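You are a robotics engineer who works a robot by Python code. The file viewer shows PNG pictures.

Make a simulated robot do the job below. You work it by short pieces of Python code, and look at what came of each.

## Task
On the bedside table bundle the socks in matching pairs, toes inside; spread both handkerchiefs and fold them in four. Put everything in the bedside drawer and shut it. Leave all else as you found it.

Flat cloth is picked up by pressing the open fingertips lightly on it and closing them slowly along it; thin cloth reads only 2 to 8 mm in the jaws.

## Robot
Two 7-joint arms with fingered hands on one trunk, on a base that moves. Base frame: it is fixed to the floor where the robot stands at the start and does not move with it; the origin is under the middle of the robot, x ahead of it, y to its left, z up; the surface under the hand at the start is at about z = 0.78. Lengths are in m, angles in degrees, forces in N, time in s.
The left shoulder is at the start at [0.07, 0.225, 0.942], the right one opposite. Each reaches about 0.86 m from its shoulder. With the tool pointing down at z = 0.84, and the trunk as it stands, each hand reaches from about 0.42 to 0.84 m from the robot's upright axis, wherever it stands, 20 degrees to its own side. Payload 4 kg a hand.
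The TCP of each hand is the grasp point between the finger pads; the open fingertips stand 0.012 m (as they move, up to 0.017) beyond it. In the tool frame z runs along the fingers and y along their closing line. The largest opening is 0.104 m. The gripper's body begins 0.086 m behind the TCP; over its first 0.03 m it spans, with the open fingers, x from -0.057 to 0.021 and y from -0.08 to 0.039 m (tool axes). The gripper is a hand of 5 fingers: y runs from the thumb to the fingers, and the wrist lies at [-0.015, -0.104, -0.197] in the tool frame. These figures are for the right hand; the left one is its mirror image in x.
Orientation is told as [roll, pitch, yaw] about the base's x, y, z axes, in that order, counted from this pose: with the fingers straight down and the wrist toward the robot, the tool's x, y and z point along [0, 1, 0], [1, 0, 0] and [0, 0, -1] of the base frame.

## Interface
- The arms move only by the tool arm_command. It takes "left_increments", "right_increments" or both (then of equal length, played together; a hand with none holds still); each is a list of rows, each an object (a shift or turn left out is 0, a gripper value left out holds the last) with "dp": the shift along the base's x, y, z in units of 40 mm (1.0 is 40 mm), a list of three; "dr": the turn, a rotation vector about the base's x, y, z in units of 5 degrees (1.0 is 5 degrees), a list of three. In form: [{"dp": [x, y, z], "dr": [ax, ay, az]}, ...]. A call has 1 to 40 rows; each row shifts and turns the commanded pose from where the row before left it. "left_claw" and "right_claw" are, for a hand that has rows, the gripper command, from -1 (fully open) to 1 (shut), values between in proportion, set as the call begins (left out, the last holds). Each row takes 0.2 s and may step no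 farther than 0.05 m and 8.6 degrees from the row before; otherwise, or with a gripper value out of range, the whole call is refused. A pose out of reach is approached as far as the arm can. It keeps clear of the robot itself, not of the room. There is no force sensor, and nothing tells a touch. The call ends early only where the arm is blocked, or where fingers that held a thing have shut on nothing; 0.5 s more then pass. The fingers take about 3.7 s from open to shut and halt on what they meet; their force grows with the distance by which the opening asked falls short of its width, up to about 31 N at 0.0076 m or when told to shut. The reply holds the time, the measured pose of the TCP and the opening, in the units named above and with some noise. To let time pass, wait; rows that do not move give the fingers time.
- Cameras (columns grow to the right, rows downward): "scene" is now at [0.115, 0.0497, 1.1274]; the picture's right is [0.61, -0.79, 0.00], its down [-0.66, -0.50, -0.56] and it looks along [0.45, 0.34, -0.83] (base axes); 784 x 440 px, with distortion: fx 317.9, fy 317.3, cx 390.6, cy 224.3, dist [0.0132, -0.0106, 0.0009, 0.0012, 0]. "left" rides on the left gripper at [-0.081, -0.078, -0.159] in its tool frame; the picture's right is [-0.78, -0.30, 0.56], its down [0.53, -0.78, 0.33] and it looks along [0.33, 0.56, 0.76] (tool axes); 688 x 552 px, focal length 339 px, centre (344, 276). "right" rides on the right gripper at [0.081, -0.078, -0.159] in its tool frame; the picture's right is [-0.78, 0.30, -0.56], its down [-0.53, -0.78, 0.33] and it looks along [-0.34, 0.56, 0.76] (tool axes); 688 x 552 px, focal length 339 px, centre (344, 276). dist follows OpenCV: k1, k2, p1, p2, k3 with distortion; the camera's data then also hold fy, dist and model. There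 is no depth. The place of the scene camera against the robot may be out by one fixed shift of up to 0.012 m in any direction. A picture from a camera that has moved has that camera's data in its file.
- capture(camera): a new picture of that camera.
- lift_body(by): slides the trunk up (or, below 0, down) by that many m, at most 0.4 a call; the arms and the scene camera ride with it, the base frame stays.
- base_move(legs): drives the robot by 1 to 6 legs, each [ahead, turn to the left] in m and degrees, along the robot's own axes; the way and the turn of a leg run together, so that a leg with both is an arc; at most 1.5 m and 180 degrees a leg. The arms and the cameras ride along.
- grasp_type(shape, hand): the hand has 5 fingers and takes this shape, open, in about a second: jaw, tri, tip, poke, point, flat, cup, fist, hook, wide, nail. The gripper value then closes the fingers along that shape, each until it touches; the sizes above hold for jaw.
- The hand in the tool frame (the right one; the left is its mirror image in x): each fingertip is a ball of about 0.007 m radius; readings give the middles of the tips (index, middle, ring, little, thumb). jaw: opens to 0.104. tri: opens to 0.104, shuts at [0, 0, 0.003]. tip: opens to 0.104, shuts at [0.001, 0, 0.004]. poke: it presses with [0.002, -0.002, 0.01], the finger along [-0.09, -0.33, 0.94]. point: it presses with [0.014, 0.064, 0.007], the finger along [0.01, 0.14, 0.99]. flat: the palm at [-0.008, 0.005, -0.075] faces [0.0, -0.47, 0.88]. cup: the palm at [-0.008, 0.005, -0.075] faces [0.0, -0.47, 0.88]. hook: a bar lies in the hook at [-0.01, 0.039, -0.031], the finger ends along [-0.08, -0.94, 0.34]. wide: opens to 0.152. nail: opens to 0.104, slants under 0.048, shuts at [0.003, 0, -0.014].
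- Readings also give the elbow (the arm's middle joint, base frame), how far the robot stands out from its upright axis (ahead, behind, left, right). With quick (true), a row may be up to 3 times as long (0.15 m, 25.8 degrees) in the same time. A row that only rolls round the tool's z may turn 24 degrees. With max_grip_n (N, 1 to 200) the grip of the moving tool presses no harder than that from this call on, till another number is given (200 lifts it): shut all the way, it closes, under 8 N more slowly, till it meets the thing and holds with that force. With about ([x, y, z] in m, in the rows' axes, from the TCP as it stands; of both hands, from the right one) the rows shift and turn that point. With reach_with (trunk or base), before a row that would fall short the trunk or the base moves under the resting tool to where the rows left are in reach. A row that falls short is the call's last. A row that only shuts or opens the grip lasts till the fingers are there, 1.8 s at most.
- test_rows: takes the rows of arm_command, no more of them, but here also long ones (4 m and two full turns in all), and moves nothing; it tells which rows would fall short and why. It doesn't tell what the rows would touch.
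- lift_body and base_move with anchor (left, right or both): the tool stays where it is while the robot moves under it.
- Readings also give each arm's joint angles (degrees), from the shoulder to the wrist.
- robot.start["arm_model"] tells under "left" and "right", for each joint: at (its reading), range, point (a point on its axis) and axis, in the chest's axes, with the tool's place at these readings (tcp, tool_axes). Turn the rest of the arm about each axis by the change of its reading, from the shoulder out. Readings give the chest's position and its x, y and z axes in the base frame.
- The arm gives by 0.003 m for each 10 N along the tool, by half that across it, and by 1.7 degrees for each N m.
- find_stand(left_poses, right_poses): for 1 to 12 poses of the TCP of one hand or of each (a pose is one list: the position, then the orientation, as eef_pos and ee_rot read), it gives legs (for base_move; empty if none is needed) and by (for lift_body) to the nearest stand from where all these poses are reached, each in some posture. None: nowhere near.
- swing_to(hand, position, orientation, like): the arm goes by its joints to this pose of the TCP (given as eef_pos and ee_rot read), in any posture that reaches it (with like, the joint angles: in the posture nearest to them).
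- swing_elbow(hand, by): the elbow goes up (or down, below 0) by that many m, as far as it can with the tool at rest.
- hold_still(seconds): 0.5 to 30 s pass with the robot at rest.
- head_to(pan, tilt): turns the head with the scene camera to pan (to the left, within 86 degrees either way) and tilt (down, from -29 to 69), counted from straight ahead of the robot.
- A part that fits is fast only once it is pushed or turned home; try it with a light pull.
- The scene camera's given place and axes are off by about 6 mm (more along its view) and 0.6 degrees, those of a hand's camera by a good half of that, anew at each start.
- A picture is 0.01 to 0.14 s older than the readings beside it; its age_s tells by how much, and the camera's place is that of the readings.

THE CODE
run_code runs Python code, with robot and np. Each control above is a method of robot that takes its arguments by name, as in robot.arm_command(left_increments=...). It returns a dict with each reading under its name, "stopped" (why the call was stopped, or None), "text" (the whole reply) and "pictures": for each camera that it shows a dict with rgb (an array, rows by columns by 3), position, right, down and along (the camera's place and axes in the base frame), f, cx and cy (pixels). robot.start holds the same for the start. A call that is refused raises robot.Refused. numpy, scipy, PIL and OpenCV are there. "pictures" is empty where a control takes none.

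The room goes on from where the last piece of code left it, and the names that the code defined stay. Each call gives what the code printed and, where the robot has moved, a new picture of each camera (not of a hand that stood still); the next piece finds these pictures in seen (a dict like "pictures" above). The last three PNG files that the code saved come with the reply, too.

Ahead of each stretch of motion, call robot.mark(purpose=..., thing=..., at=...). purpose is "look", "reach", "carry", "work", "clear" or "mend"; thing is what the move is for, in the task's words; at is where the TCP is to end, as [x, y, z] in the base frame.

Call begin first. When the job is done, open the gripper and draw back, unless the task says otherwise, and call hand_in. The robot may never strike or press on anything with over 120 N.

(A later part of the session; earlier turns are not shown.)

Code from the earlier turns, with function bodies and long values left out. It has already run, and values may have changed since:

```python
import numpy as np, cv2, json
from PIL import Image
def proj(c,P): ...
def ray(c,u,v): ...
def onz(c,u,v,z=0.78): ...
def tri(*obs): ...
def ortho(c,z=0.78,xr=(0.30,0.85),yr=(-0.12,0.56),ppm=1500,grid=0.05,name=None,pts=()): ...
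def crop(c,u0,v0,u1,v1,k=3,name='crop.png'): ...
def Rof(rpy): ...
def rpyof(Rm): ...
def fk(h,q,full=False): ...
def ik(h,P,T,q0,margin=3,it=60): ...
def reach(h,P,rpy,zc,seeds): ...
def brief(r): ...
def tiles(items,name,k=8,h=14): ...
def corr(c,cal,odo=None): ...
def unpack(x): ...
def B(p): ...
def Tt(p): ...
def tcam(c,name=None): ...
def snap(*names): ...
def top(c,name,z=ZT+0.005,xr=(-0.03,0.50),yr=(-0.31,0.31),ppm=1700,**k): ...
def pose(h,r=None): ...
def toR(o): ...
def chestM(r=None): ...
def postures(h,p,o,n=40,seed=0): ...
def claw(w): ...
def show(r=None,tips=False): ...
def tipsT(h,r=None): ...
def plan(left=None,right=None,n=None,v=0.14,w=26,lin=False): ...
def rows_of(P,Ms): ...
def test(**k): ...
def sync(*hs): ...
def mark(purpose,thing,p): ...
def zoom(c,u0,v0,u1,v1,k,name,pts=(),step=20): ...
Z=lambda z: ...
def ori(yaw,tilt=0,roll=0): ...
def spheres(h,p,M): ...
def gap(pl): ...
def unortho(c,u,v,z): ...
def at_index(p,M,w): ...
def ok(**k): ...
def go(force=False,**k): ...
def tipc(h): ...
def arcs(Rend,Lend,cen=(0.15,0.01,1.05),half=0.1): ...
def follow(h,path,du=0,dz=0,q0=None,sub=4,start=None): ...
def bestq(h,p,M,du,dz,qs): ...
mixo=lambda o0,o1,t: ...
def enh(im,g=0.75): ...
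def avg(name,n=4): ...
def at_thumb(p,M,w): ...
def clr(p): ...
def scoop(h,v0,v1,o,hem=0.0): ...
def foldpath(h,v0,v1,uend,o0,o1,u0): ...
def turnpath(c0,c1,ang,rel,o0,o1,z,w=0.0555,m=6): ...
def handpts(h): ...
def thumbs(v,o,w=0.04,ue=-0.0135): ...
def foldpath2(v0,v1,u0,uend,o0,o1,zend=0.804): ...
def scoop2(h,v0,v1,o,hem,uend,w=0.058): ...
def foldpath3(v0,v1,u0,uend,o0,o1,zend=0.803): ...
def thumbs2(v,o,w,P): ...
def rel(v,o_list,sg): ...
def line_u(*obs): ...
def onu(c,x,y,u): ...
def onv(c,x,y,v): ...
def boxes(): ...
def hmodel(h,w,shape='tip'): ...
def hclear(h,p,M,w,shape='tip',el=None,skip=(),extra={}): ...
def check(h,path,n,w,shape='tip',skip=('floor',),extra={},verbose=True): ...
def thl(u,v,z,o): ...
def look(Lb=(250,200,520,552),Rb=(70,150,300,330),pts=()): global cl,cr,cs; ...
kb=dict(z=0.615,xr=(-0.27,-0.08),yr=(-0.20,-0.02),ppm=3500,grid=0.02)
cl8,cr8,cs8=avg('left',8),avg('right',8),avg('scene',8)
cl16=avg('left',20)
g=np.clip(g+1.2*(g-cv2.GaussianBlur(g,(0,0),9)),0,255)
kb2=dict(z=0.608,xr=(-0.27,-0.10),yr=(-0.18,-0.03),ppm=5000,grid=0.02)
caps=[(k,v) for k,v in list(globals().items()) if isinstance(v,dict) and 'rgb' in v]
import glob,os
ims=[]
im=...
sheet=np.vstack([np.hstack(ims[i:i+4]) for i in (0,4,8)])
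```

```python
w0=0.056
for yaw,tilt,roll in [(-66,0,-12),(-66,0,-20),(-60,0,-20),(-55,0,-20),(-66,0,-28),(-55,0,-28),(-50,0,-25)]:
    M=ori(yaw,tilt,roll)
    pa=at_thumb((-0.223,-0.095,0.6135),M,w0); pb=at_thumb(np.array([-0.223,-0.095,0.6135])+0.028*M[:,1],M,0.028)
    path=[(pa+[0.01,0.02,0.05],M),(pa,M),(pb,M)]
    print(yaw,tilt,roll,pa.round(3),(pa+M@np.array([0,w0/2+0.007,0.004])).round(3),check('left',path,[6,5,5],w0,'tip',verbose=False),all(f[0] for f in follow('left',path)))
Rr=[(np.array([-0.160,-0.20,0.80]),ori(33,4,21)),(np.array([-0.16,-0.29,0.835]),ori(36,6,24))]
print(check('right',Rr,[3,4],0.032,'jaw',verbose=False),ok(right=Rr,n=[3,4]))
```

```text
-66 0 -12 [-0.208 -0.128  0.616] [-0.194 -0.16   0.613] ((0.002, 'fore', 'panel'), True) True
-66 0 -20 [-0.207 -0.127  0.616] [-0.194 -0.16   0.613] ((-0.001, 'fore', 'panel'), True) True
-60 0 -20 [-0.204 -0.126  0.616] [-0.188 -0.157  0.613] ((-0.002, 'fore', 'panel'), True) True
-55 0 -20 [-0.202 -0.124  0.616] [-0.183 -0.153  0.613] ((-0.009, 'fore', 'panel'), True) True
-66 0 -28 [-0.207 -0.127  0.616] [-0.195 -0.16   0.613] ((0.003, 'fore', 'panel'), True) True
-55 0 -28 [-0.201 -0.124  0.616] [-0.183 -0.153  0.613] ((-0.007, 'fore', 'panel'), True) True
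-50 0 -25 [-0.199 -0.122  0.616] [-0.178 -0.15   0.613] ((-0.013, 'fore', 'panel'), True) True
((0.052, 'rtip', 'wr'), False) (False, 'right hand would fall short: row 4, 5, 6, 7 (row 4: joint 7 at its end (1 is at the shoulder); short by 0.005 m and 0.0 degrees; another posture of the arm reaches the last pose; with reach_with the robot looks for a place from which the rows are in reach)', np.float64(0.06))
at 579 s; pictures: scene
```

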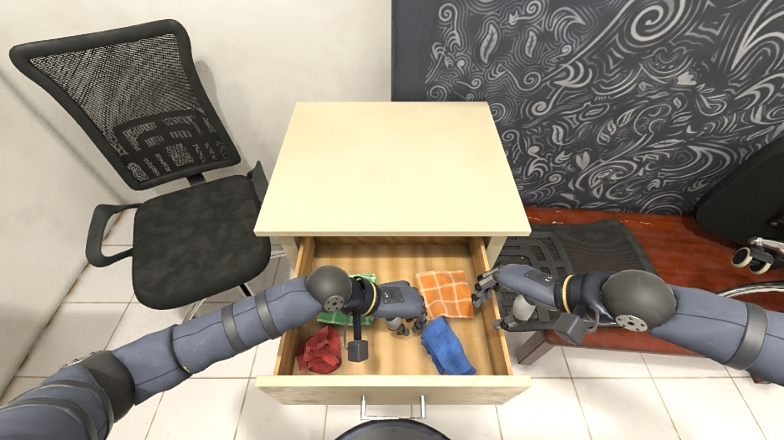

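```python
for yaw,tilt,roll in [(-72,0,-15),(-72,0,-22),(-78,0,-15),(-78,0,-22),(-85,0,-15),(-85,0,-22),(-72,-5,-18),(-78,-5,-18)]:
    M=ori(yaw,tilt,roll)
    pa=at_thumb((-0.222,-0.095,0.6135),M,w0); pb=at_thumb(np.array([-0.222,-0.095,0.6135])+0.028*M[:,1],M,0.028)
    path=[(pa+[0.01,0.02,0.05],M),(pa,M),(pb,M)]
    F=follow('left',path)
    print(yaw,tilt,roll,pa.round(3),(pa+M@np.array([0,w0/2+0.007,0.004])).round(3),check('left',path,[6,5,5],[w0]*11+[0.05,0.045,0.04,0.035,0.028],'tip',verbose=False),F[-1])
for p,o in [((-0.16,-0.27,0.83),(45,4,26)),((-0.13,-0.27,0.83),(45,6,28)),((-0.12,-0.25,0.84),(42,8,26)),((-0.16,-0.24,0.82),(42,4,24))]:
    Rr=[(np.array([-0.158,-0.195,0.795]),ori(37,4,22)),(np.array(p),ori(*o))]
    print(p,o,check('right',Rr,[3,4],0.032,'jaw',verbose=False),follow('right',Rr)[-1])
```

```text
-72 0 -15 [-0.21  -0.129  0.616] [-0.2   -0.163  0.613] ((0.009, 'fore', 'panel'), True) (True, [29, 11, -72, 91, 47, -54, -2], [-0.29, 0.27, 0.82])
-72 0 -22 [-0.21  -0.129  0.616] [-0.2   -0.163  0.613] ((0.007, 'fore', 'panel'), True) (True, [30, 11, -71, 87, 57, -53, -6], [-0.28, 0.27, 0.82])
-78 0 -15 [-0.214 -0.13   0.616] [-0.207 -0.165  0.613] ((0.006, 'ipip', 'wr'), True) (True, [31, 10, -73, 90, 52, -55, -9], [-0.28, 0.26, 0.82])
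-78 0 -22 [-0.213 -0.13   0.616] [-0.208 -0.165  0.613] ((0.007, 'ipip', 'wr'), True) (True, [32, 10, -72, 85, 63, -55, -13], [-0.27, 0.26, 0.83])
-85 0 -15 [-0.218 -0.131  0.616] [-0.216 -0.166  0.613] ((0.003, 'ipip', 'wr'), True) (True, [33, 9, -75, 87, 59, -56, -16], [-0.27, 0.25, 0.83])
-85 0 -22 [-0.218 -0.131  0.616] [-0.216 -0.166  0.613] ((0.004, 'ipip', 'wr'), True) (True, [34, 8, -74, 82, 68, -57, -20], [-0.26, 0.25, 0.83])
-72 -5 -18 [-0.21  -0.129  0.613] [-0.2   -0.162  0.606] ((0.007, 'ipip', 'wr'), True) (True, [31, 8, -72, 87, 50, -58, -1], [-0.28, 0.25, 0.82])
-78 -5 -18 [-0.214 -0.13   0.613] [-0.208 -0.164  0.606] ((0.003, 'ipip', 'wr'), True) (True, [33, 8, -74, 85, 55, -59, -7], [-0.27, 0.25, 0.83])
(-0.16, -0.27, 0.83) (45, 4, 26) ((0.051, 'rtip', 'wr'), False) (False, [127, 87, -144, 132, -91, 37, -169], [-0.43, -0.56, 1.11])
(-0.13, -0.27, 0.83) (45, 6, 28) ((0.051, 'rtip', 'wr'), False) (False, [56, 85, -73, 127, -90, 40, -169], [-0.42, -0.55, 1.08])
(-0.12, -0.25, 0.84) (42, 8, 26) ((0.05, 'rtip', 'wr'), False) (False, [71, 84, -87, 128, -90, 35, -169], [-0.41, -0.55, 1.08])
(-0.16, -0.24, 0.82) (42, 4, 24) ((0.051, 'rtip', 'wr'), False) (False, [127, 83, -144, 132, -92, 28, -169], [-0.41, -0.55, 1.12])
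at 579 s; pictures: none, as the robot has not moved
```

```python
for mid,p,o in [((-0.155,-0.23,0.765),(-0.15,-0.32,0.78),(42,4,24)),((-0.15,-0.23,0.77),(-0.12,-0.33,0.79),(45,8,26)),((-0.15,-0.23,0.765),(-0.14,-0.30,0.775),(48,4,24)),((-0.15,-0.23,0.765),(-0.14,-0.33,0.775),(50,10,30)),((-0.15,-0.23,0.765),(-0.14,-0.33,0.775),(40,15,35))]:
    o0=tuple((np.array(o)+np.array([32,4,19]))/2)
    Rr=[(np.array(mid),ori(*o0)),(np.array(p),ori(*o))]
    F=follow('right',Rr)
    print(p,o,check('right',Rr,[3,4],0.032,'jaw',verbose=False),F)
```

```text
(-0.15, -0.32, 0.78) (42, 4, 24) ((0.041, 'rtip', 'wr'), False) [(False, [107, 78, -144, 126, -97, 15, -169], [-0.38, -0.55, 1.11]), (False, [103, 90, -131, 127, -101, 30, -169], [-0.44, -0.56, 1.09])]
(-0.12, -0.33, 0.79) (45, 8, 26) ((0.042, 'rtip', 'wr'), False) [(False, [107, 78, -144, 126, -98, 14, -169], [-0.38, -0.55, 1.11]), (False, [116, 85, -144, 123, -100, 25, -169], [-0.42, -0.56, 1.1])]
(-0.14, -0.3, 0.775) (48, 4, 24) ((0.041, 'rtip', 'wr'), False) [(False, [107, 76, -144, 126, -98, 15, -169], [-0.37, -0.55, 1.11]), (False, [112, 81, -144, 125, -101, 25, -169], [-0.4, -0.55, 1.11])]
(-0.14, -0.33, 0.775) (50, 10, 30) ((0.041, 'rtip', 'wr'), False) [(False, [106, 77, -144, 126, -99, 12, -169], [-0.37, -0.55, 1.11]), (False, [111, 85, -144, 125, -103, 22, -169], [-0.42, -0.55, 1.1])]
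(-0.14, -0.33, 0.775) (40, 15, 35) ((0.041, 'rtip', 'wr'), False) [(False, [104, 79, -144, 126, -98, 7, -169], [-0.39, -0.55, 1.1]), (False, [-60, 131, -13, 96, -132, -61, -122], [-0.27, -0.48, 1.19])]
at 579 s; pictures: none, as the robot has not moved
```

```python
for wps in [[((-0.155,-0.23,0.765),(34,4,20)),((-0.15,-0.32,0.78),(36,4,22))],
            [((-0.15,-0.23,0.765),(32,4,19)),((-0.12,-0.32,0.78),(32,4,19))],
            [((-0.14,-0.22,0.765),(32,8,22)),((-0.11,-0.32,0.78),(35,12,28))],
            [((-0.155,-0.23,0.765),(38,4,20)),((-0.15,-0.32,0.78),(46,4,22))],
            [((-0.155,-0.23,0.765),(32,10,25)),((-0.15,-0.32,0.78),(32,20,35))],
            [((-0.155,-0.23,0.765),(34,0,24)),((-0.15,-0.32,0.78),(36,-4,32))]]:
    Rr=[(np.array(p),ori(*o)) for p,o in wps]
    print(wps[-1],ok(right=Rr,n=[3,4])[:2],follow('right',Rr)[-1])
```

```text
((-0.15, -0.32, 0.78), (36, 4, 22)) (False, 'right hand would fall short: row 3, 4, 5, 6, 7 (row 3: joint 7 at its end (1 is at the shoulder); short by 0.006 m and 0.0 degrees; another posture of the arm reaches the last pose; with reach_with the robot looks for a place from which the rows are in reach)') (False, [-47, 137, -20, 114, -119, -39, -133], [-0.27, -0.46, 1.25])
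((-0.12, -0.32, 0.78), (32, 4, 19)) (False, 'right hand would fall short: row 4, 5, 6, 7 (row 4: joint 7 at its end (1 is at the shoulder); short by 0.019 m and 0.0 degrees; another posture of the arm reaches the last pose; with reach_with the robot looks for a place from which the rows are in reach)') (False, [115, 86, -144, 121, -98, 24, -169], [-0.42, -0.56, 1.1])
((-0.11, -0.32, 0.78), (35, 12, 28)) (False, 'right hand would fall short: row 3, 4, 5, 6, 7 (row 3: joint 7 at its end (1 is at the shoulder); short by 0.007 m and 1.0 degrees; another posture of the arm reaches the last pose; with reach_with the robot looks for a place from which the rows are in reach)') (False, [111, 87, -144, 121, -98, 14, -169], [-0.43, -0.56, 1.1])
((-0.15, -0.32, 0.78), (46, 4, 22)) (False, 'right hand would fall short: row 3, 4, 5, 6, 7 (row 3: joint 7 at its end (1 is at the shoulder); short by 0.02 m and 2.0 degrees; another posture of the arm reaches the last pose; with reach_with the robot looks for a place from which the rows are in reach)') (False, [119, 94, -144, 131, -103, 35, -169], [-0.46, -0.56, 1.08])
((-0.15, -0.32, 0.78), (32, 20, 35)) (False, 'right hand would fall short: row 3, 4, 5, 6, 7 (row 3: joint 7 at its end (1 is at the shoulder); short by 0.022 m and 3.0 degrees; another posture of the arm reaches the last pose; with reach_with the robot looks for a place from which the rows are in reach)') (False, [-46, 101, -4, 103, -161, -42, -104], [-0.4, -0.55, 1.13])
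((-0.15, -0.32, 0.78), (36, -4, 32)) (False, 'right hand would fall short: row 3, 4, 5, 6, 7 (row 3: joint 7 at its end (1 is at the shoulder); short by 0.013 m and 1.0 degrees; another posture of the arm reaches the last pose; with reach_with the robot looks for a place from which the rows are in reach)') (False, [3, 84, -23, 121, -89, 46, -169], [-0.44, -0.55, 1.06])
at 579 s; pictures: scene
```

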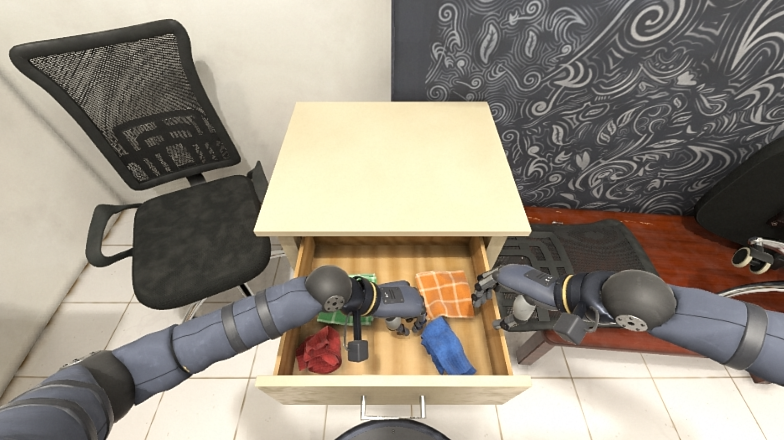

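```python
import itertools
res=[]
for p in [(-0.05,-0.24,0.84),(-0.08,-0.22,0.84),(-0.12,-0.22,0.83),(-0.14,-0.30,0.78),(-0.06,-0.31,0.81),(-0.2,-0.3,0.8)]:
    for yaw,tilt,roll in itertools.product((15,35,55),(-10,10,30,45),(10,25,40)):
        F=follow('right',[(np.array(p),ori(yaw,tilt,roll))],sub=6)[-1]
        if F[0] and F[1][6]>-162 and F[1][5]>10: res.append((p,(yaw,tilt,roll),F[1],F[2]))
for r in res: print(r)
```

```text
((-0.05, -0.24, 0.84), (15, -10, 10), [52, 64, -54, 118, -111, 70, -143], [-0.33, -0.52, 1.01])
((-0.05, -0.24, 0.84), (15, -10, 25), [49, 69, -54, 112, -96, 58, -149], [-0.35, -0.53, 1.02])
((-0.05, -0.24, 0.84), (15, -10, 40), [45, 71, -54, 106, -76, 49, -159], [-0.37, -0.53, 1.02])
((-0.05, -0.24, 0.84), (15, 10, 10), [37, 75, -51, 128, -131, 45, -134], [-0.39, -0.54, 1.03])
((-0.05, -0.24, 0.84), (15, 10, 25), [38, 79, -54, 121, -105, 29, -150], [-0.4, -0.55, 1.04])
((-0.05, -0.24, 0.84), (15, 30, 10), [-7, 69, -15, 131, -161, 28, -126], [-0.46, -0.53, 0.97])
((-0.05, -0.24, 0.84), (15, 45, 10), [-21, 50, -1, 128, -161, 13, -147], [-0.52, -0.48, 0.89])
((-0.08, -0.22, 0.84), (15, -10, 10), [50, 65, -54, 125, -114, 71, -137], [-0.33, -0.52, 1.01])
((-0.08, -0.22, 0.84), (15, -10, 25), [46, 71, -53, 120, -99, 57, -142], [-0.36, -0.53, 1.02])
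((-0.08, -0.22, 0.84), (15, -10, 40), [42, 74, -54, 114, -80, 46, -153], [-0.38, -0.54, 1.03])
((-0.08, -0.22, 0.84), (15, 10, 10), [34, 76, -50, 135, -138, 48, -126], [-0.39, -0.54, 1.03])
((-0.08, -0.22, 0.84), (15, 10, 25), [34, 81, -53, 128, -116, 28, -138], [-0.41, -0.55, 1.05])
((-0.08, -0.22, 0.84), (15, 30, 10), [-16, 62, -7, 137, -161, 33, -133], [-0.48, -0.52, 0.94])
((-0.08, -0.22, 0.84), (15, 45, 10), [-27, 44, 1, 134, -161, 15, -153], [-0.55, -0.46, 0.88])
((-0.12, -0.22, 0.83), (15, -10, 10), [45, 70, -53, 132, -117, 69, -133], [-0.36, -0.53, 1.02])
((-0.12, -0.22, 0.83), (15, -10, 25), [41, 77, -54, 127, -102, 52, -139], [-0.39, -0.54, 1.04])
((-0.12, -0.22, 0.83), (15, -10, 40), [38, 80, -55, 121, -80, 39, -153], [-0.41, -0.55, 1.05])
((-0.12, -0.22, 0.83), (15, 10, 10), [28, 81, -50, 141, -146, 44, -118], [-0.42, -0.55, 1.05])
((-0.12, -0.22, 0.83), (15, 10, 25), [27, 87, -53, 134, -127, 22, -128], [-0.43, -0.56, 1.08])
((-0.12, -0.22, 0.83), (35, -10, 10), [49, 70, -56, 127, -104, 65, -159], [-0.36, -0.53, 1.02])
((-0.12, -0.22, 0.83), (35, 10, 10), [37, 84, -57, 133, -111, 32, -161], [-0.42, -0.55, 1.06])
((-0.14, -0.3, 0.78), (15, -10, 10), [35, 85, -57, 128, -114, 48, -145], [-0.43, -0.55, 1.07])
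((-0.14, -0.3, 0.78), (15, -10, 25), [33, 88, -59, 120, -88, 36, -161], [-0.44, -0.56, 1.08])
((-0.14, -0.3, 0.78), (15, 10, 10), [28, 95, -66, 133, -161, 20, -109], [-0.46, -0.56, 1.11])
((-0.06, -0.31, 0.81), (15, -10, 10), [46, 74, -55, 114, -105, 59, -154], [-0.38, -0.54, 1.04])
((-0.06, -0.31, 0.81), (15, 10, 10), [33, 86, -54, 122, -123, 28, -143], [-0.43, -0.55, 1.07])
((-0.2, -0.3, 0.8), (15, -10, 10), [30, 98, -57, 139, -116, 40, -139], [-0.47, -0.56, 1.13])
at 579 s; pictures: none, as the robot has not moved
```

```python
w0=0.051; Ms_=ori(-72,0,-15)
th=np.array([-0.2215,-0.0955,0.6135])
pa=at_thumb(th,Ms_,w0)
Lp=[(np.array([-0.180,-0.070,0.668]),ori(-72,4,-11)),(pa+[0.001,0.003,0.045],Ms_)]
Rp=[(np.array([-0.142,-0.205,0.80]),ori(22,-2,18)),(np.array([-0.12,-0.25,0.84]),ori(15,-5,18))]
print(pa,ok(left=Lp,right=Rp,n=[4,4]),check('left',Lp+[(pa,Ms_)],[4,4,5],w0,'tip',verbose=False),check('right',Rp,[4,4],0.04,'jaw',verbose=False))
mark('mend','blue socks: toe corner',pa)
go(left=Lp,right=Rp,n=[4,4],lw=w0,grip=200,tips=True)
cl,cr=avg('left'),avg('right')
for c in (cl,cr): c['rgb']=enh(c['rgb'],0.7)
pts=[th,pa+Ms_@np.array([0,w0/2+0.007,0.004])]
zoom(cl,260,240,500,480,4,'l.png',pts)
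a=proj(cr,np.array([-0.19,-0.115,0.615])).astype(int); print(a)
zoom(cr,max(a[0]-90,0),a[1]-90,a[0]+90,a[1]+90,5,'r.png',pts)
```

```text
[-0.21040948 -0.12712045  0.61639778] (True, 'every row is in reach', np.float64(0.06)) ((0.008, 'fore', 'panel'), True) ((0.048, 'rtip', 'wr'), True)
t=581.4 stopped=None chest z=1.1004
 left: p=[-0.2092, -0.1247, 0.6622] rpy=[-15.1, 0.0, -71.6] err_mm=[0.2, -0.6, 0.8] 0.4deg w=0.0486 q=[30, 14, -70, 101, 47, -60, 3] el=[-0.29, 0.29, 0.82]
    tips [[0.0004, 0.0321, 0.0046], [0.0096, -0.0045, -0.0471], [0.0252, -0.0068, -0.0557], [0.0367, -0.0081, -0.0616], [0.0002, -0.0325, 0.0026]] low z [0.6507, 0.6982, 0.7024, 0.7051, 0.6526]
 right: p=[-0.1201, -0.2502, 0.8398] rpy=[18.1, 5.0, 15.1] err_mm=[-0.1, -0.2, -0.2] 0.1deg w=0.0318 q=[39, 83, -51, 130, -106, 49, -141] el=[-0.42, -0.55, 1.06]
    tips [[0.0063, 0.0236, 0.0042], [-0.01, 0.0231, 0.0038], [-0.027, 0.0239, 0.0], [-0.0423, 0.0251, -0.0121], [-0.0001, -0.0232, 0.003]] low z [0.8287, 0.8241, 0.8224, 0.829, 0.832]
[154 365]
at 581 s; pictures: scene, right, left, l.png, r.png
```

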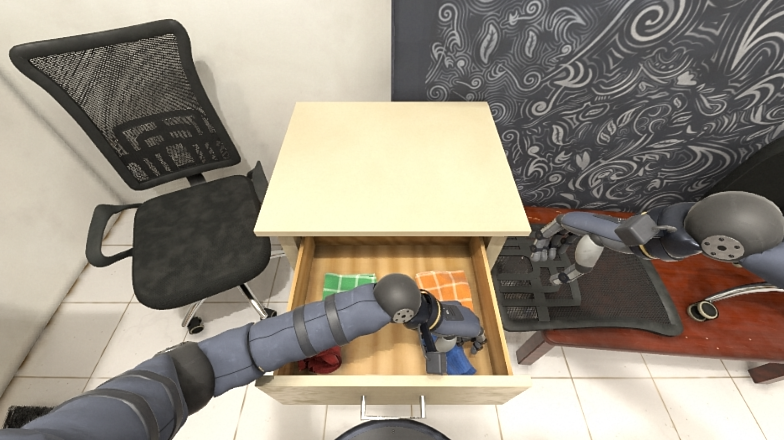

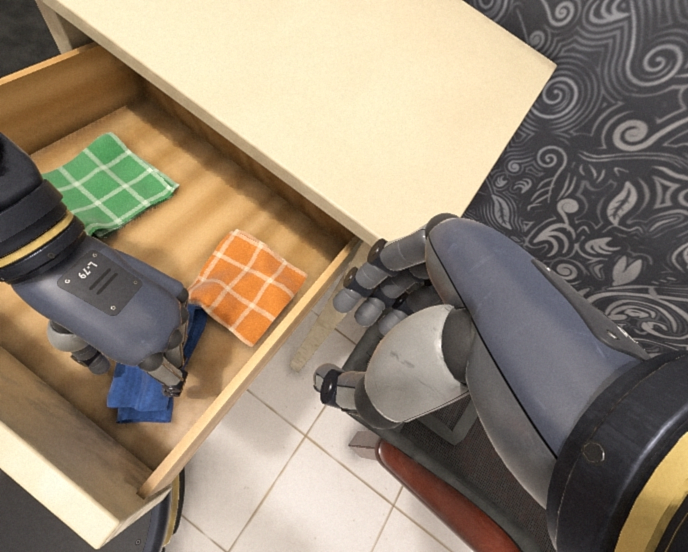

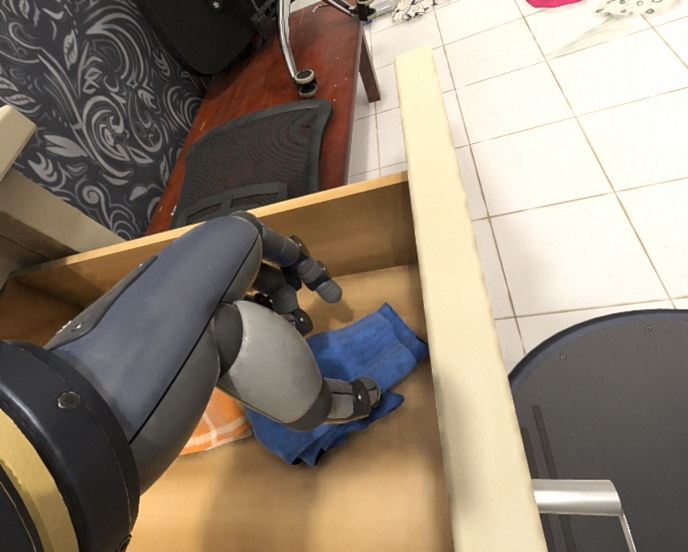

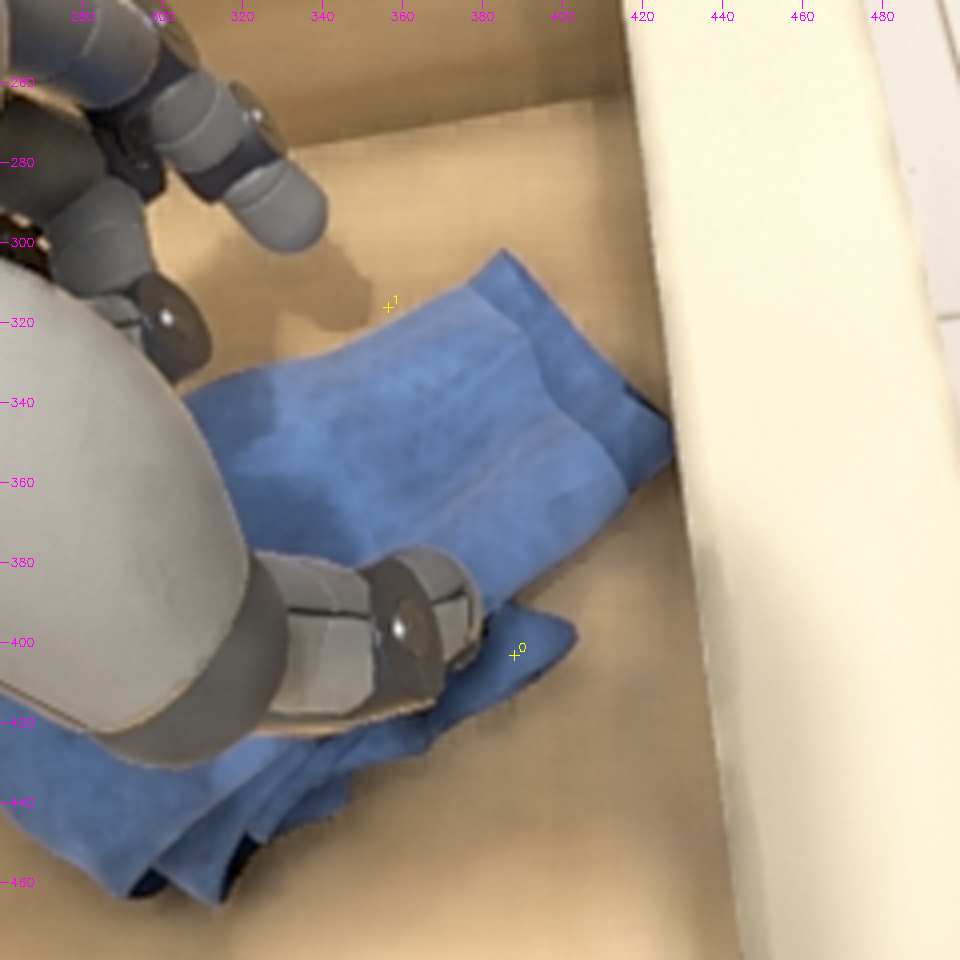

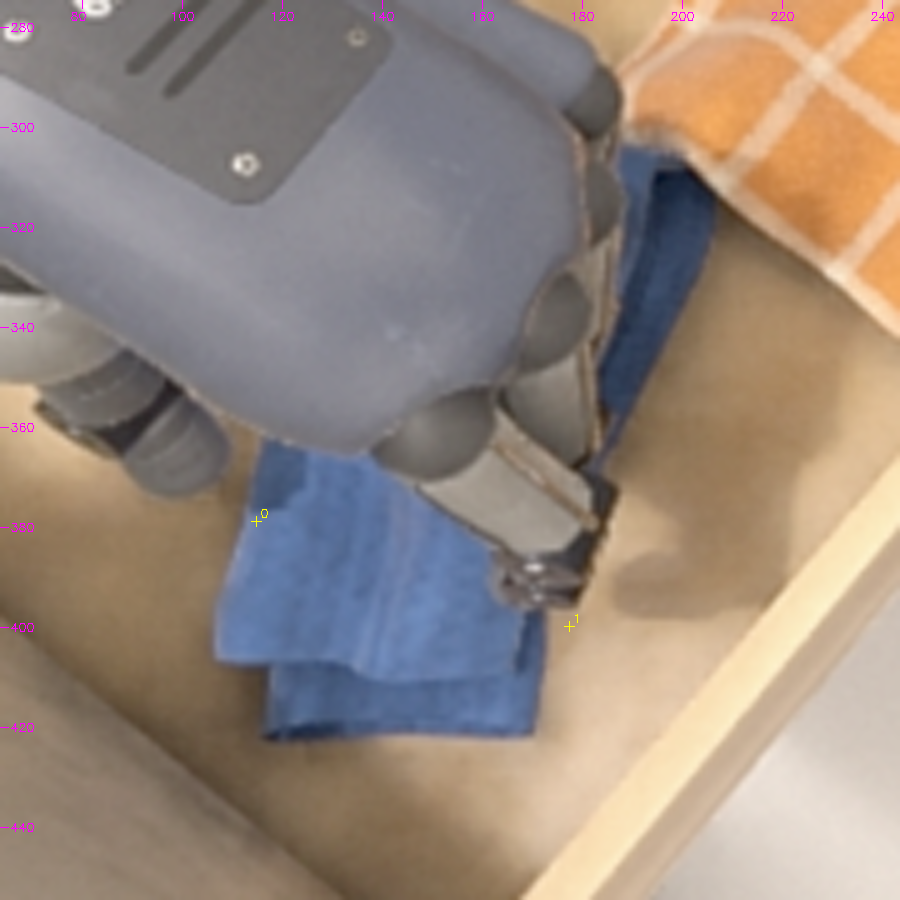

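```python
Mt=ori(-72,1.5,-15)
pa2=pa.copy(); pa2[2]=0.6152
w1=0.023
pb=pa2+Mt[:,1]*((w0-w1)/2); pb[2]=0.6152; pb+=np.array([0.007,0.002,0])
print(pb,check('left',[(pa2,Mt),(pb,Mt)],[5,6],w0,'tip',verbose=False))
go(left=[(pa2+[0,0.003,0.016],Mt),(pa2,Mt)],n=[3,3],tips=True)
go(left=[(pb,Mt),(pb,Mt)],n=[5,1],lw=w1,grip=200,tips=True)
cl,cr=avg('left'),avg('right')
for c in (cl,cr): c['rgb']=enh(c['rgb'],0.6)
zoom(cl,240,240,480,480,4,'l.png')
zoom(cr,64,275,244,455,5,'r.png')
```

```text
[-0.19908472 -0.13843068  0.6152    ] ((-0.0, 'fore', 'panel'), True)
t=582.9 stopped=None chest z=1.1004
 left: p=[-0.2104, -0.1279, 0.6175] rpy=[-15.2, -1.3, -71.6] err_mm=[-0.0, -0.7, 2.3] 0.5deg w=0.0493 q=[27, 14, -71, 95, 47, -53, -2] el=[-0.3, 0.28, 0.82]
    tips [[0.0004, 0.0321, 0.0046], [0.0096, -0.0045, -0.0471], [0.0252, -0.0068, -0.0557], [0.0367, -0.0081, -0.0616], [0.0002, -0.0342, 0.0029]] low z [0.6067, 0.6533, 0.6575, 0.6601, 0.6069]
 right: p=[-0.1204, -0.2498, 0.8398] rpy=[18.1, 5.0, 15.1] err_mm=[-0.4, 0.2, -0.2] 0.1deg w=0.0318 q=[39, 83, -51, 130, -106, 49, -141] el=[-0.42, -0.55, 1.06]
    tips [[0.0063, 0.0236, 0.0042], [-0.01, 0.0231, 0.0038], [-0.027, 0.0239, 0.0], [-0.0423, 0.0251, -0.0121], [-0.0001, -0.0232, 0.003]] low z [0.8287, 0.8241, 0.8224, 0.829, 0.832]
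t=584.7 stopped=None chest z=1.1004
 left: p=[-0.1989, -0.1395, 0.6168] rpy=[-15.1, -1.4, -71.6] err_mm=[0.2, -1.0, 1.6] 0.4deg w=0.0115 q=[28, 12, -71, 91, 48, -53, -4] el=[-0.29, 0.27, 0.82]
    tips [[-0.001, 0.011, 0.0033], [0.0088, -0.0026, -0.056], [0.0249, -0.006, -0.0633], [0.0355, -0.0065, -0.0693], [-0.0009, -0.0113, 0.002]] low z [0.6071, 0.6615, 0.6643, 0.6673, 0.6078]
 right: p=[-0.1203, -0.2499, 0.8398] rpy=[18.1, 5.0, 15.1] err_mm=[-0.3, 0.1, -0.2] 0.1deg w=0.0318 q=[39, 83, -51, 130, -106, 49, -141] el=[-0.42, -0.55, 1.06]
    tips [[0.0063, 0.0236, 0.0042], [-0.01, 0.0231, 0.0038], [-0.027, 0.0239, 0.0], [-0.0423, 0.0251, -0.0121], [-0.0001, -0.0232, 0.003]] low z [0.8287, 0.8241, 0.8224, 0.829, 0.832]
at 585 s; pictures: scene, left, l.png, r.png
```

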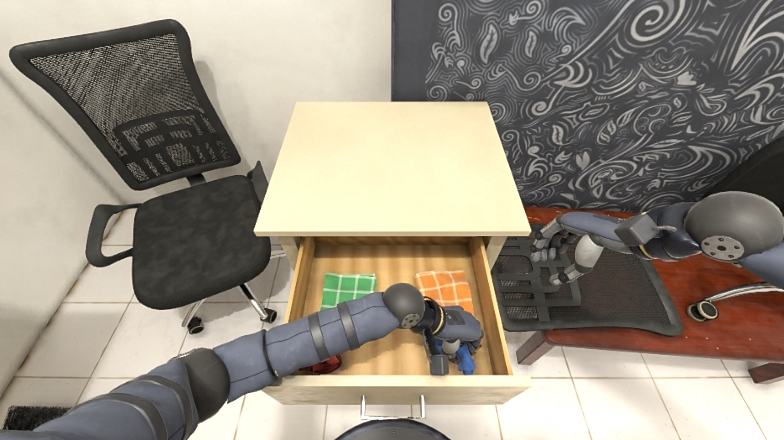

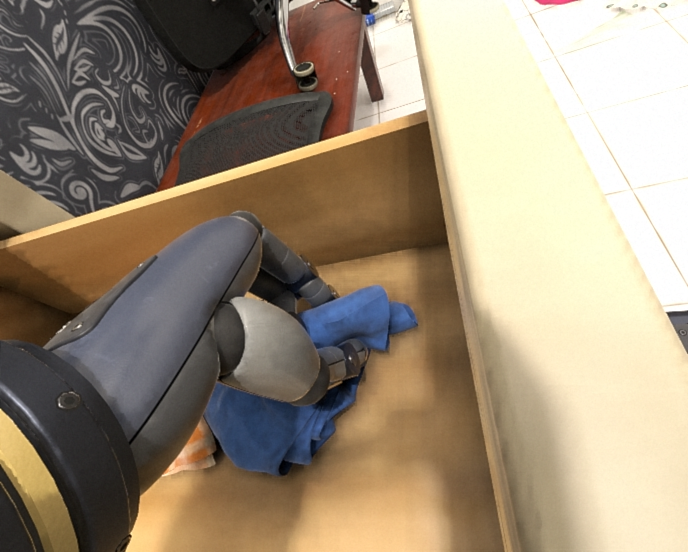

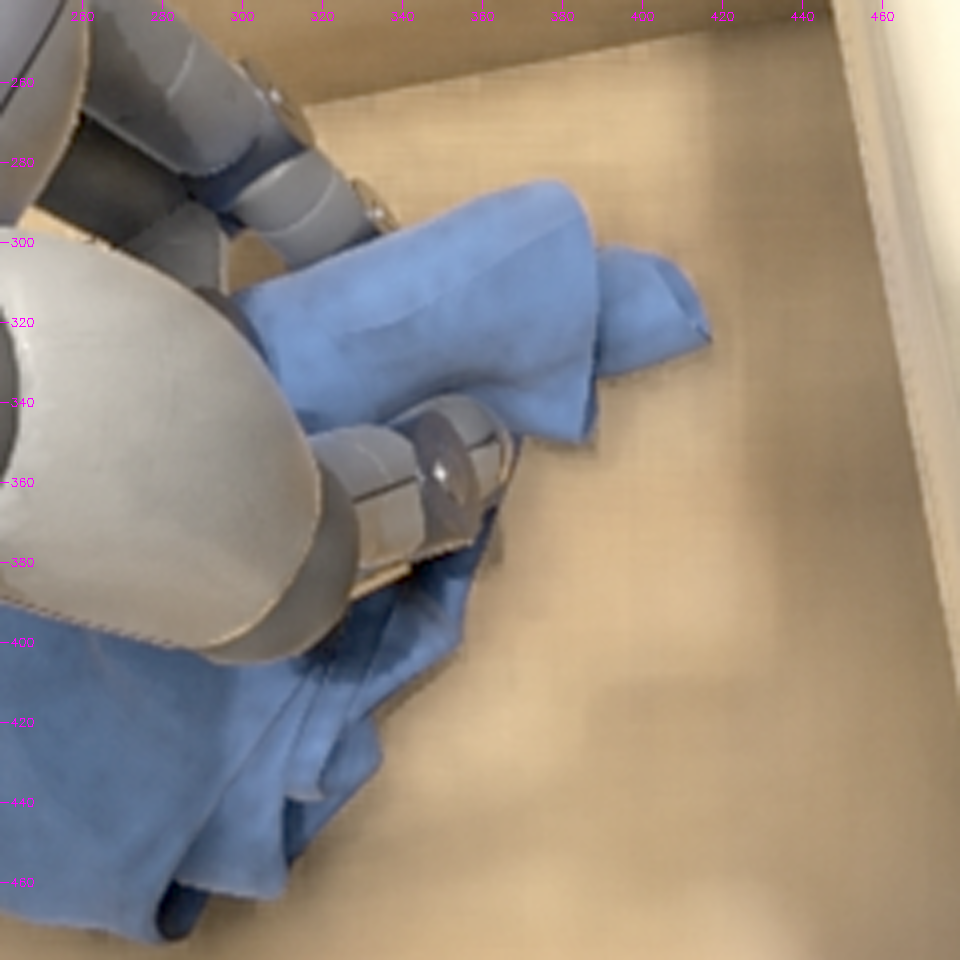

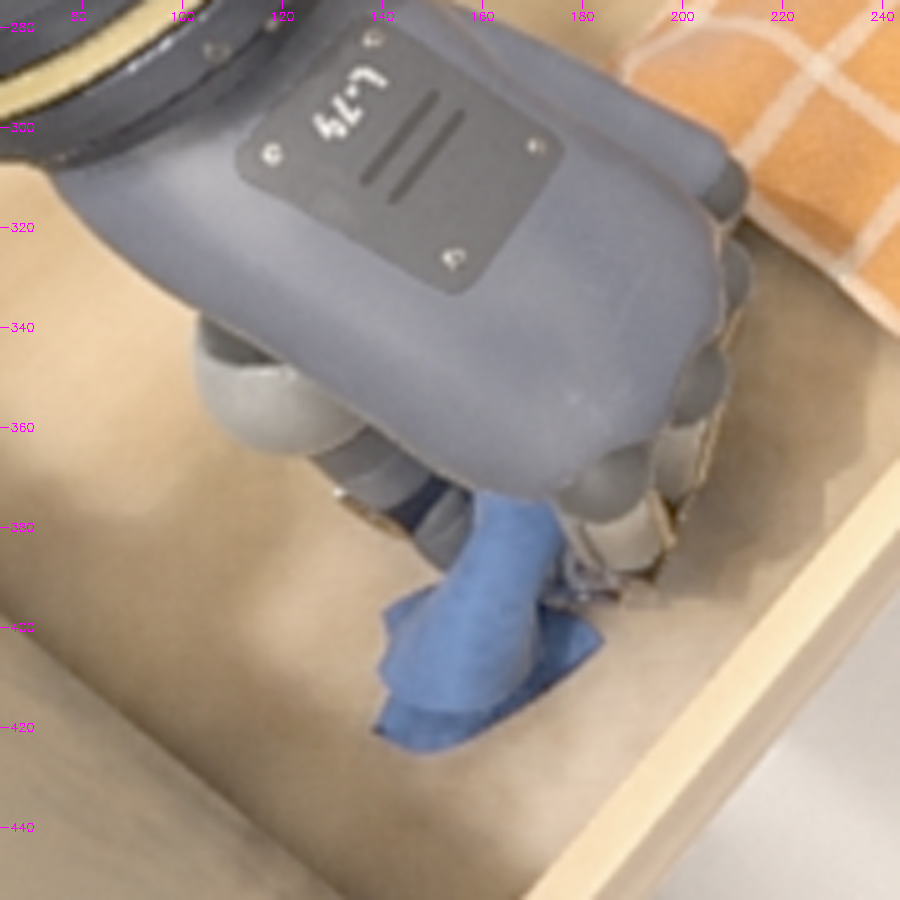

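```python
u1=pb+np.array([0.004,0.002,0.008]); Mu=ori(-73,0,-15)
u2=pb+np.array([0.004,0.010,0.016]); u3=pb+np.array([0.012,0.022,0.05])
print(check('left',[(u1,Mu),(u2,Mu),(u3,Mu)],[2,4,4],0.04,'tip',verbose=False))
mark('clear','blue socks',u3)
try: go(left=[(u1,Mu)],n=[2])
except RuntimeError as e: print(e); sync('left')
go(left=[(u2,Mu),(u3,Mu)],n=[4,4],lw=0.042,grip=200,tips=True)
cl,cr=avg('left'),avg('right')
for c in (cl,cr): c['rgb']=enh(c['rgb'],0.6)
zoom(cl,240,240,480,480,4,'l.png')
zoom(cr,64,275,244,455,5,'r.png')
```

```text
((0.009, 'fore', 'panel'), True)
t=585.6 stopped=None chest z=1.1004
 left: p=[-0.1956, -0.1371, 0.6245] rpy=[-15.2, 0.1, -72.8] err_mm=[-0.6, -0.7, 1.3] 0.3deg w=0.0084 q=[30, 11, -71, 91, 50, -55, -4] el=[-0.28, 0.27, 0.82]
 right: p=[-0.1202, -0.25, 0.8397] rpy=[18.1, 5.0, 15.1] err_mm=[-0.2, 0.0, -0.3] 0.1deg w=0.0318 q=[39, 83, -51, 130, -106, 49, -141] el=[-0.42, -0.55, 1.06]
t=587.5 stopped=None chest z=1.1004
 left: p=[-0.1866, -0.1178, 0.6666] rpy=[-15.1, -0.0, -72.8] err_mm=[0.5, -1.4, 1.4] 0.2deg w=0.0381 q=[33, 15, -69, 99, 52, -60, -1] el=[-0.27, 0.29, 0.83]
    tips [[-0.0005, 0.0287, 0.0035], [0.0088, -0.0038, -0.0471], [0.0249, -0.0064, -0.0563], [0.0359, -0.009, -0.062], [-0.0003, -0.0287, 0.0029]] low z [0.6564, 0.7028, 0.7075, 0.7101, 0.6569]
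 right: p=[-0.1202, -0.25, 0.8397] rpy=[18.1, 5.0, 15.1] err_mm=[-0.2, 0.0, -0.3] 0.1deg w=0.0318 q=[39, 83, -51, 130, -106, 49, -141] el=[-0.42, -0.55, 1.06]
    tips [[0.0063, 0.0236, 0.0042], [-0.01, 0.0231, 0.0038], [-0.027, 0.0239, 0.0], [-0.0423, 0.0251, -0.0121], [-0.0001, -0.0232, 0.003]] low z [0.8286, 0.824, 0.8223, 0.8289, 0.8319]
at 588 s; pictures: scene, left, l.png, r.png
```

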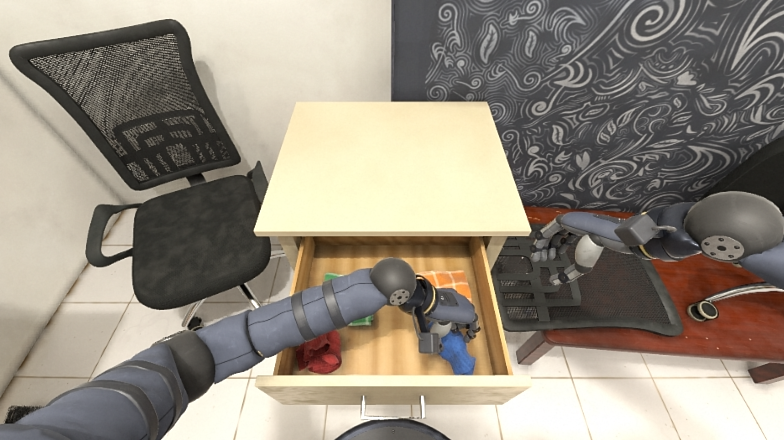

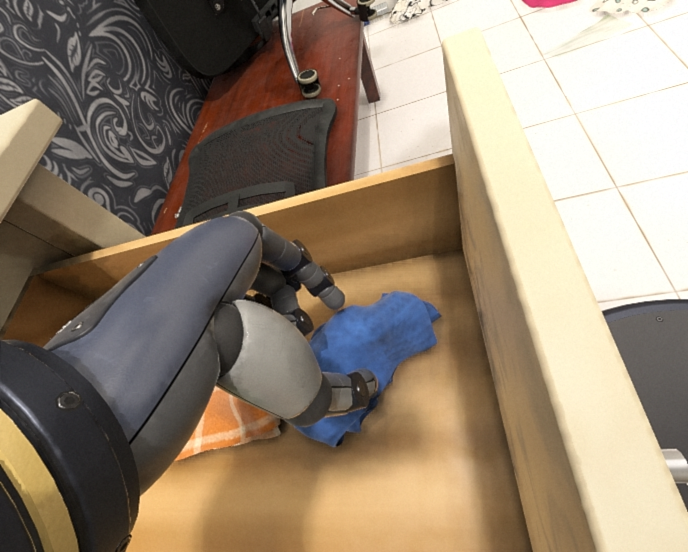

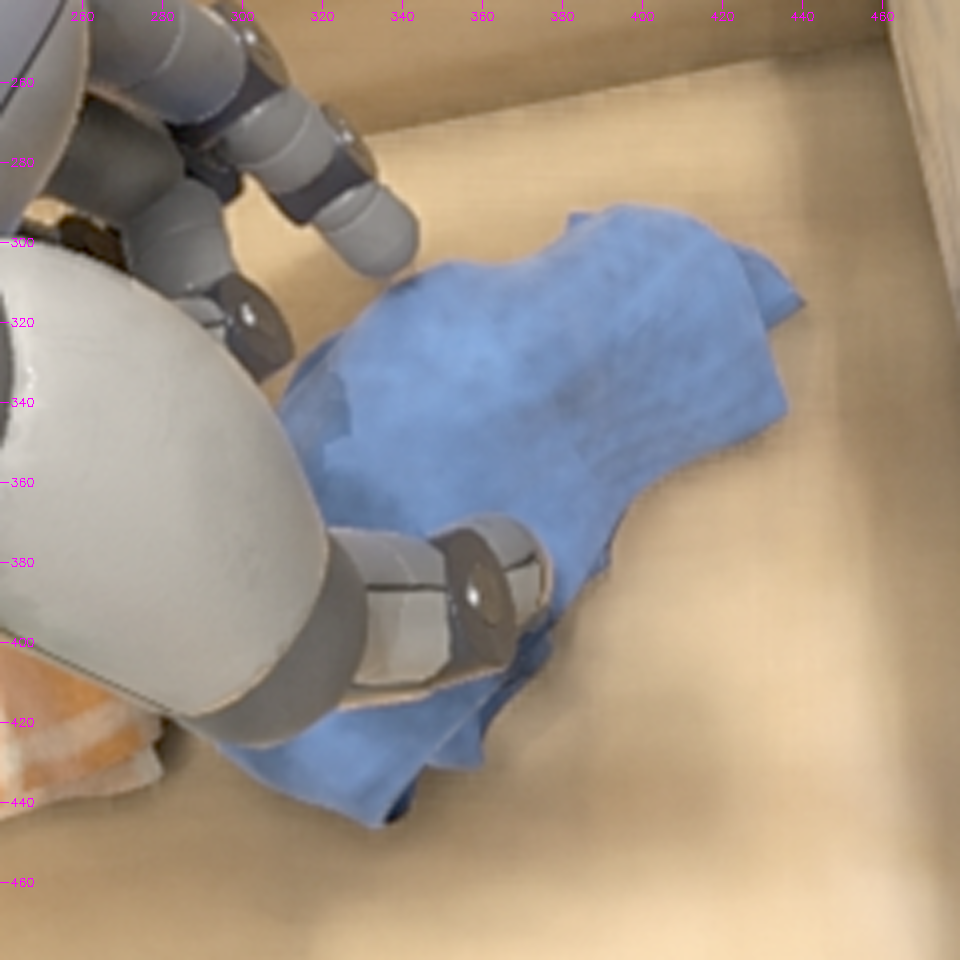

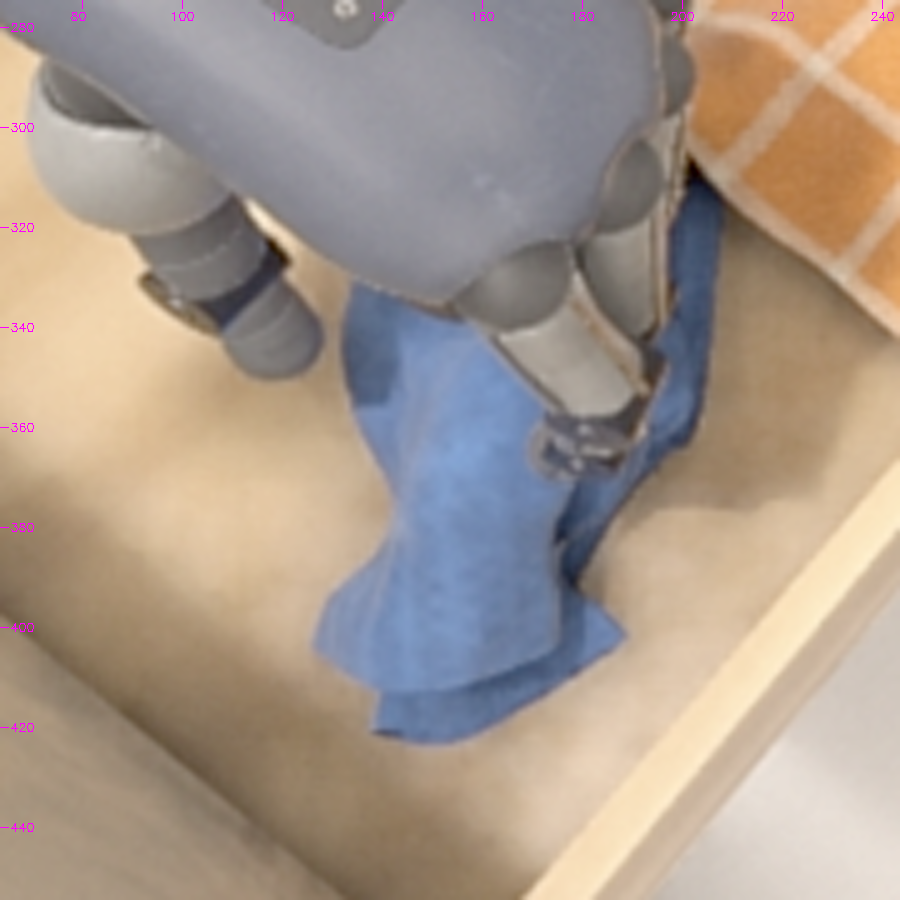

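```python
Mv=ori(-68,0,-10)
path=[(np.array([-0.155,-0.075,0.668]),ori(-70,0,-12)),(np.array([-0.128,-0.050,0.648]),Mv)]
print(check('left',path,[4,4],0.02,'tip',verbose=False),ok(left=path,n=[4,4]))
mark('mend','blue socks: far fold',path[-1][0])
go(left=path,n=[4,4],lw=0.004,grip=200)
cl,cr,cs=avg('left',8),avg('right',8),avg('scene',8)
for c in (cl,cr,cs): c['rgb']=enh(c['rgb'],0.65)
zoom(cl,300,160,540,380,5,'l.png')
zoom(cr,64,255,264,455,5,'r.png')
Image.fromarray(np.hstack([top(cs,None,**kb),top(cr,None,**kb)])).save('t.png')
```

```text
((0.035, 'fore', 'panel'), True) (True, 'every row is in reach', np.float64(0.094))
t=589.4 stopped=None chest z=1.1007
 left: p=[-0.128, -0.0504, 0.6488] rpy=[-10.3, 0.0, -67.8] err_mm=[-0.0, -0.4, 0.8] 0.3deg w=0.0046 q=[34, 23, -66, 98, 54, -56, -6] el=[-0.27, 0.34, 0.85]
 right: p=[-0.1203, -0.2497, 0.8398] rpy=[18.1, 5.0, 15.1] err_mm=[-0.3, 0.3, -0.2] 0.1deg w=0.0318 q=[39, 83, -51, 130, -106, 49, -141] el=[-0.42, -0.55, 1.06]
at 589 s; pictures: scene, left, l.png, r.png, t.png
```

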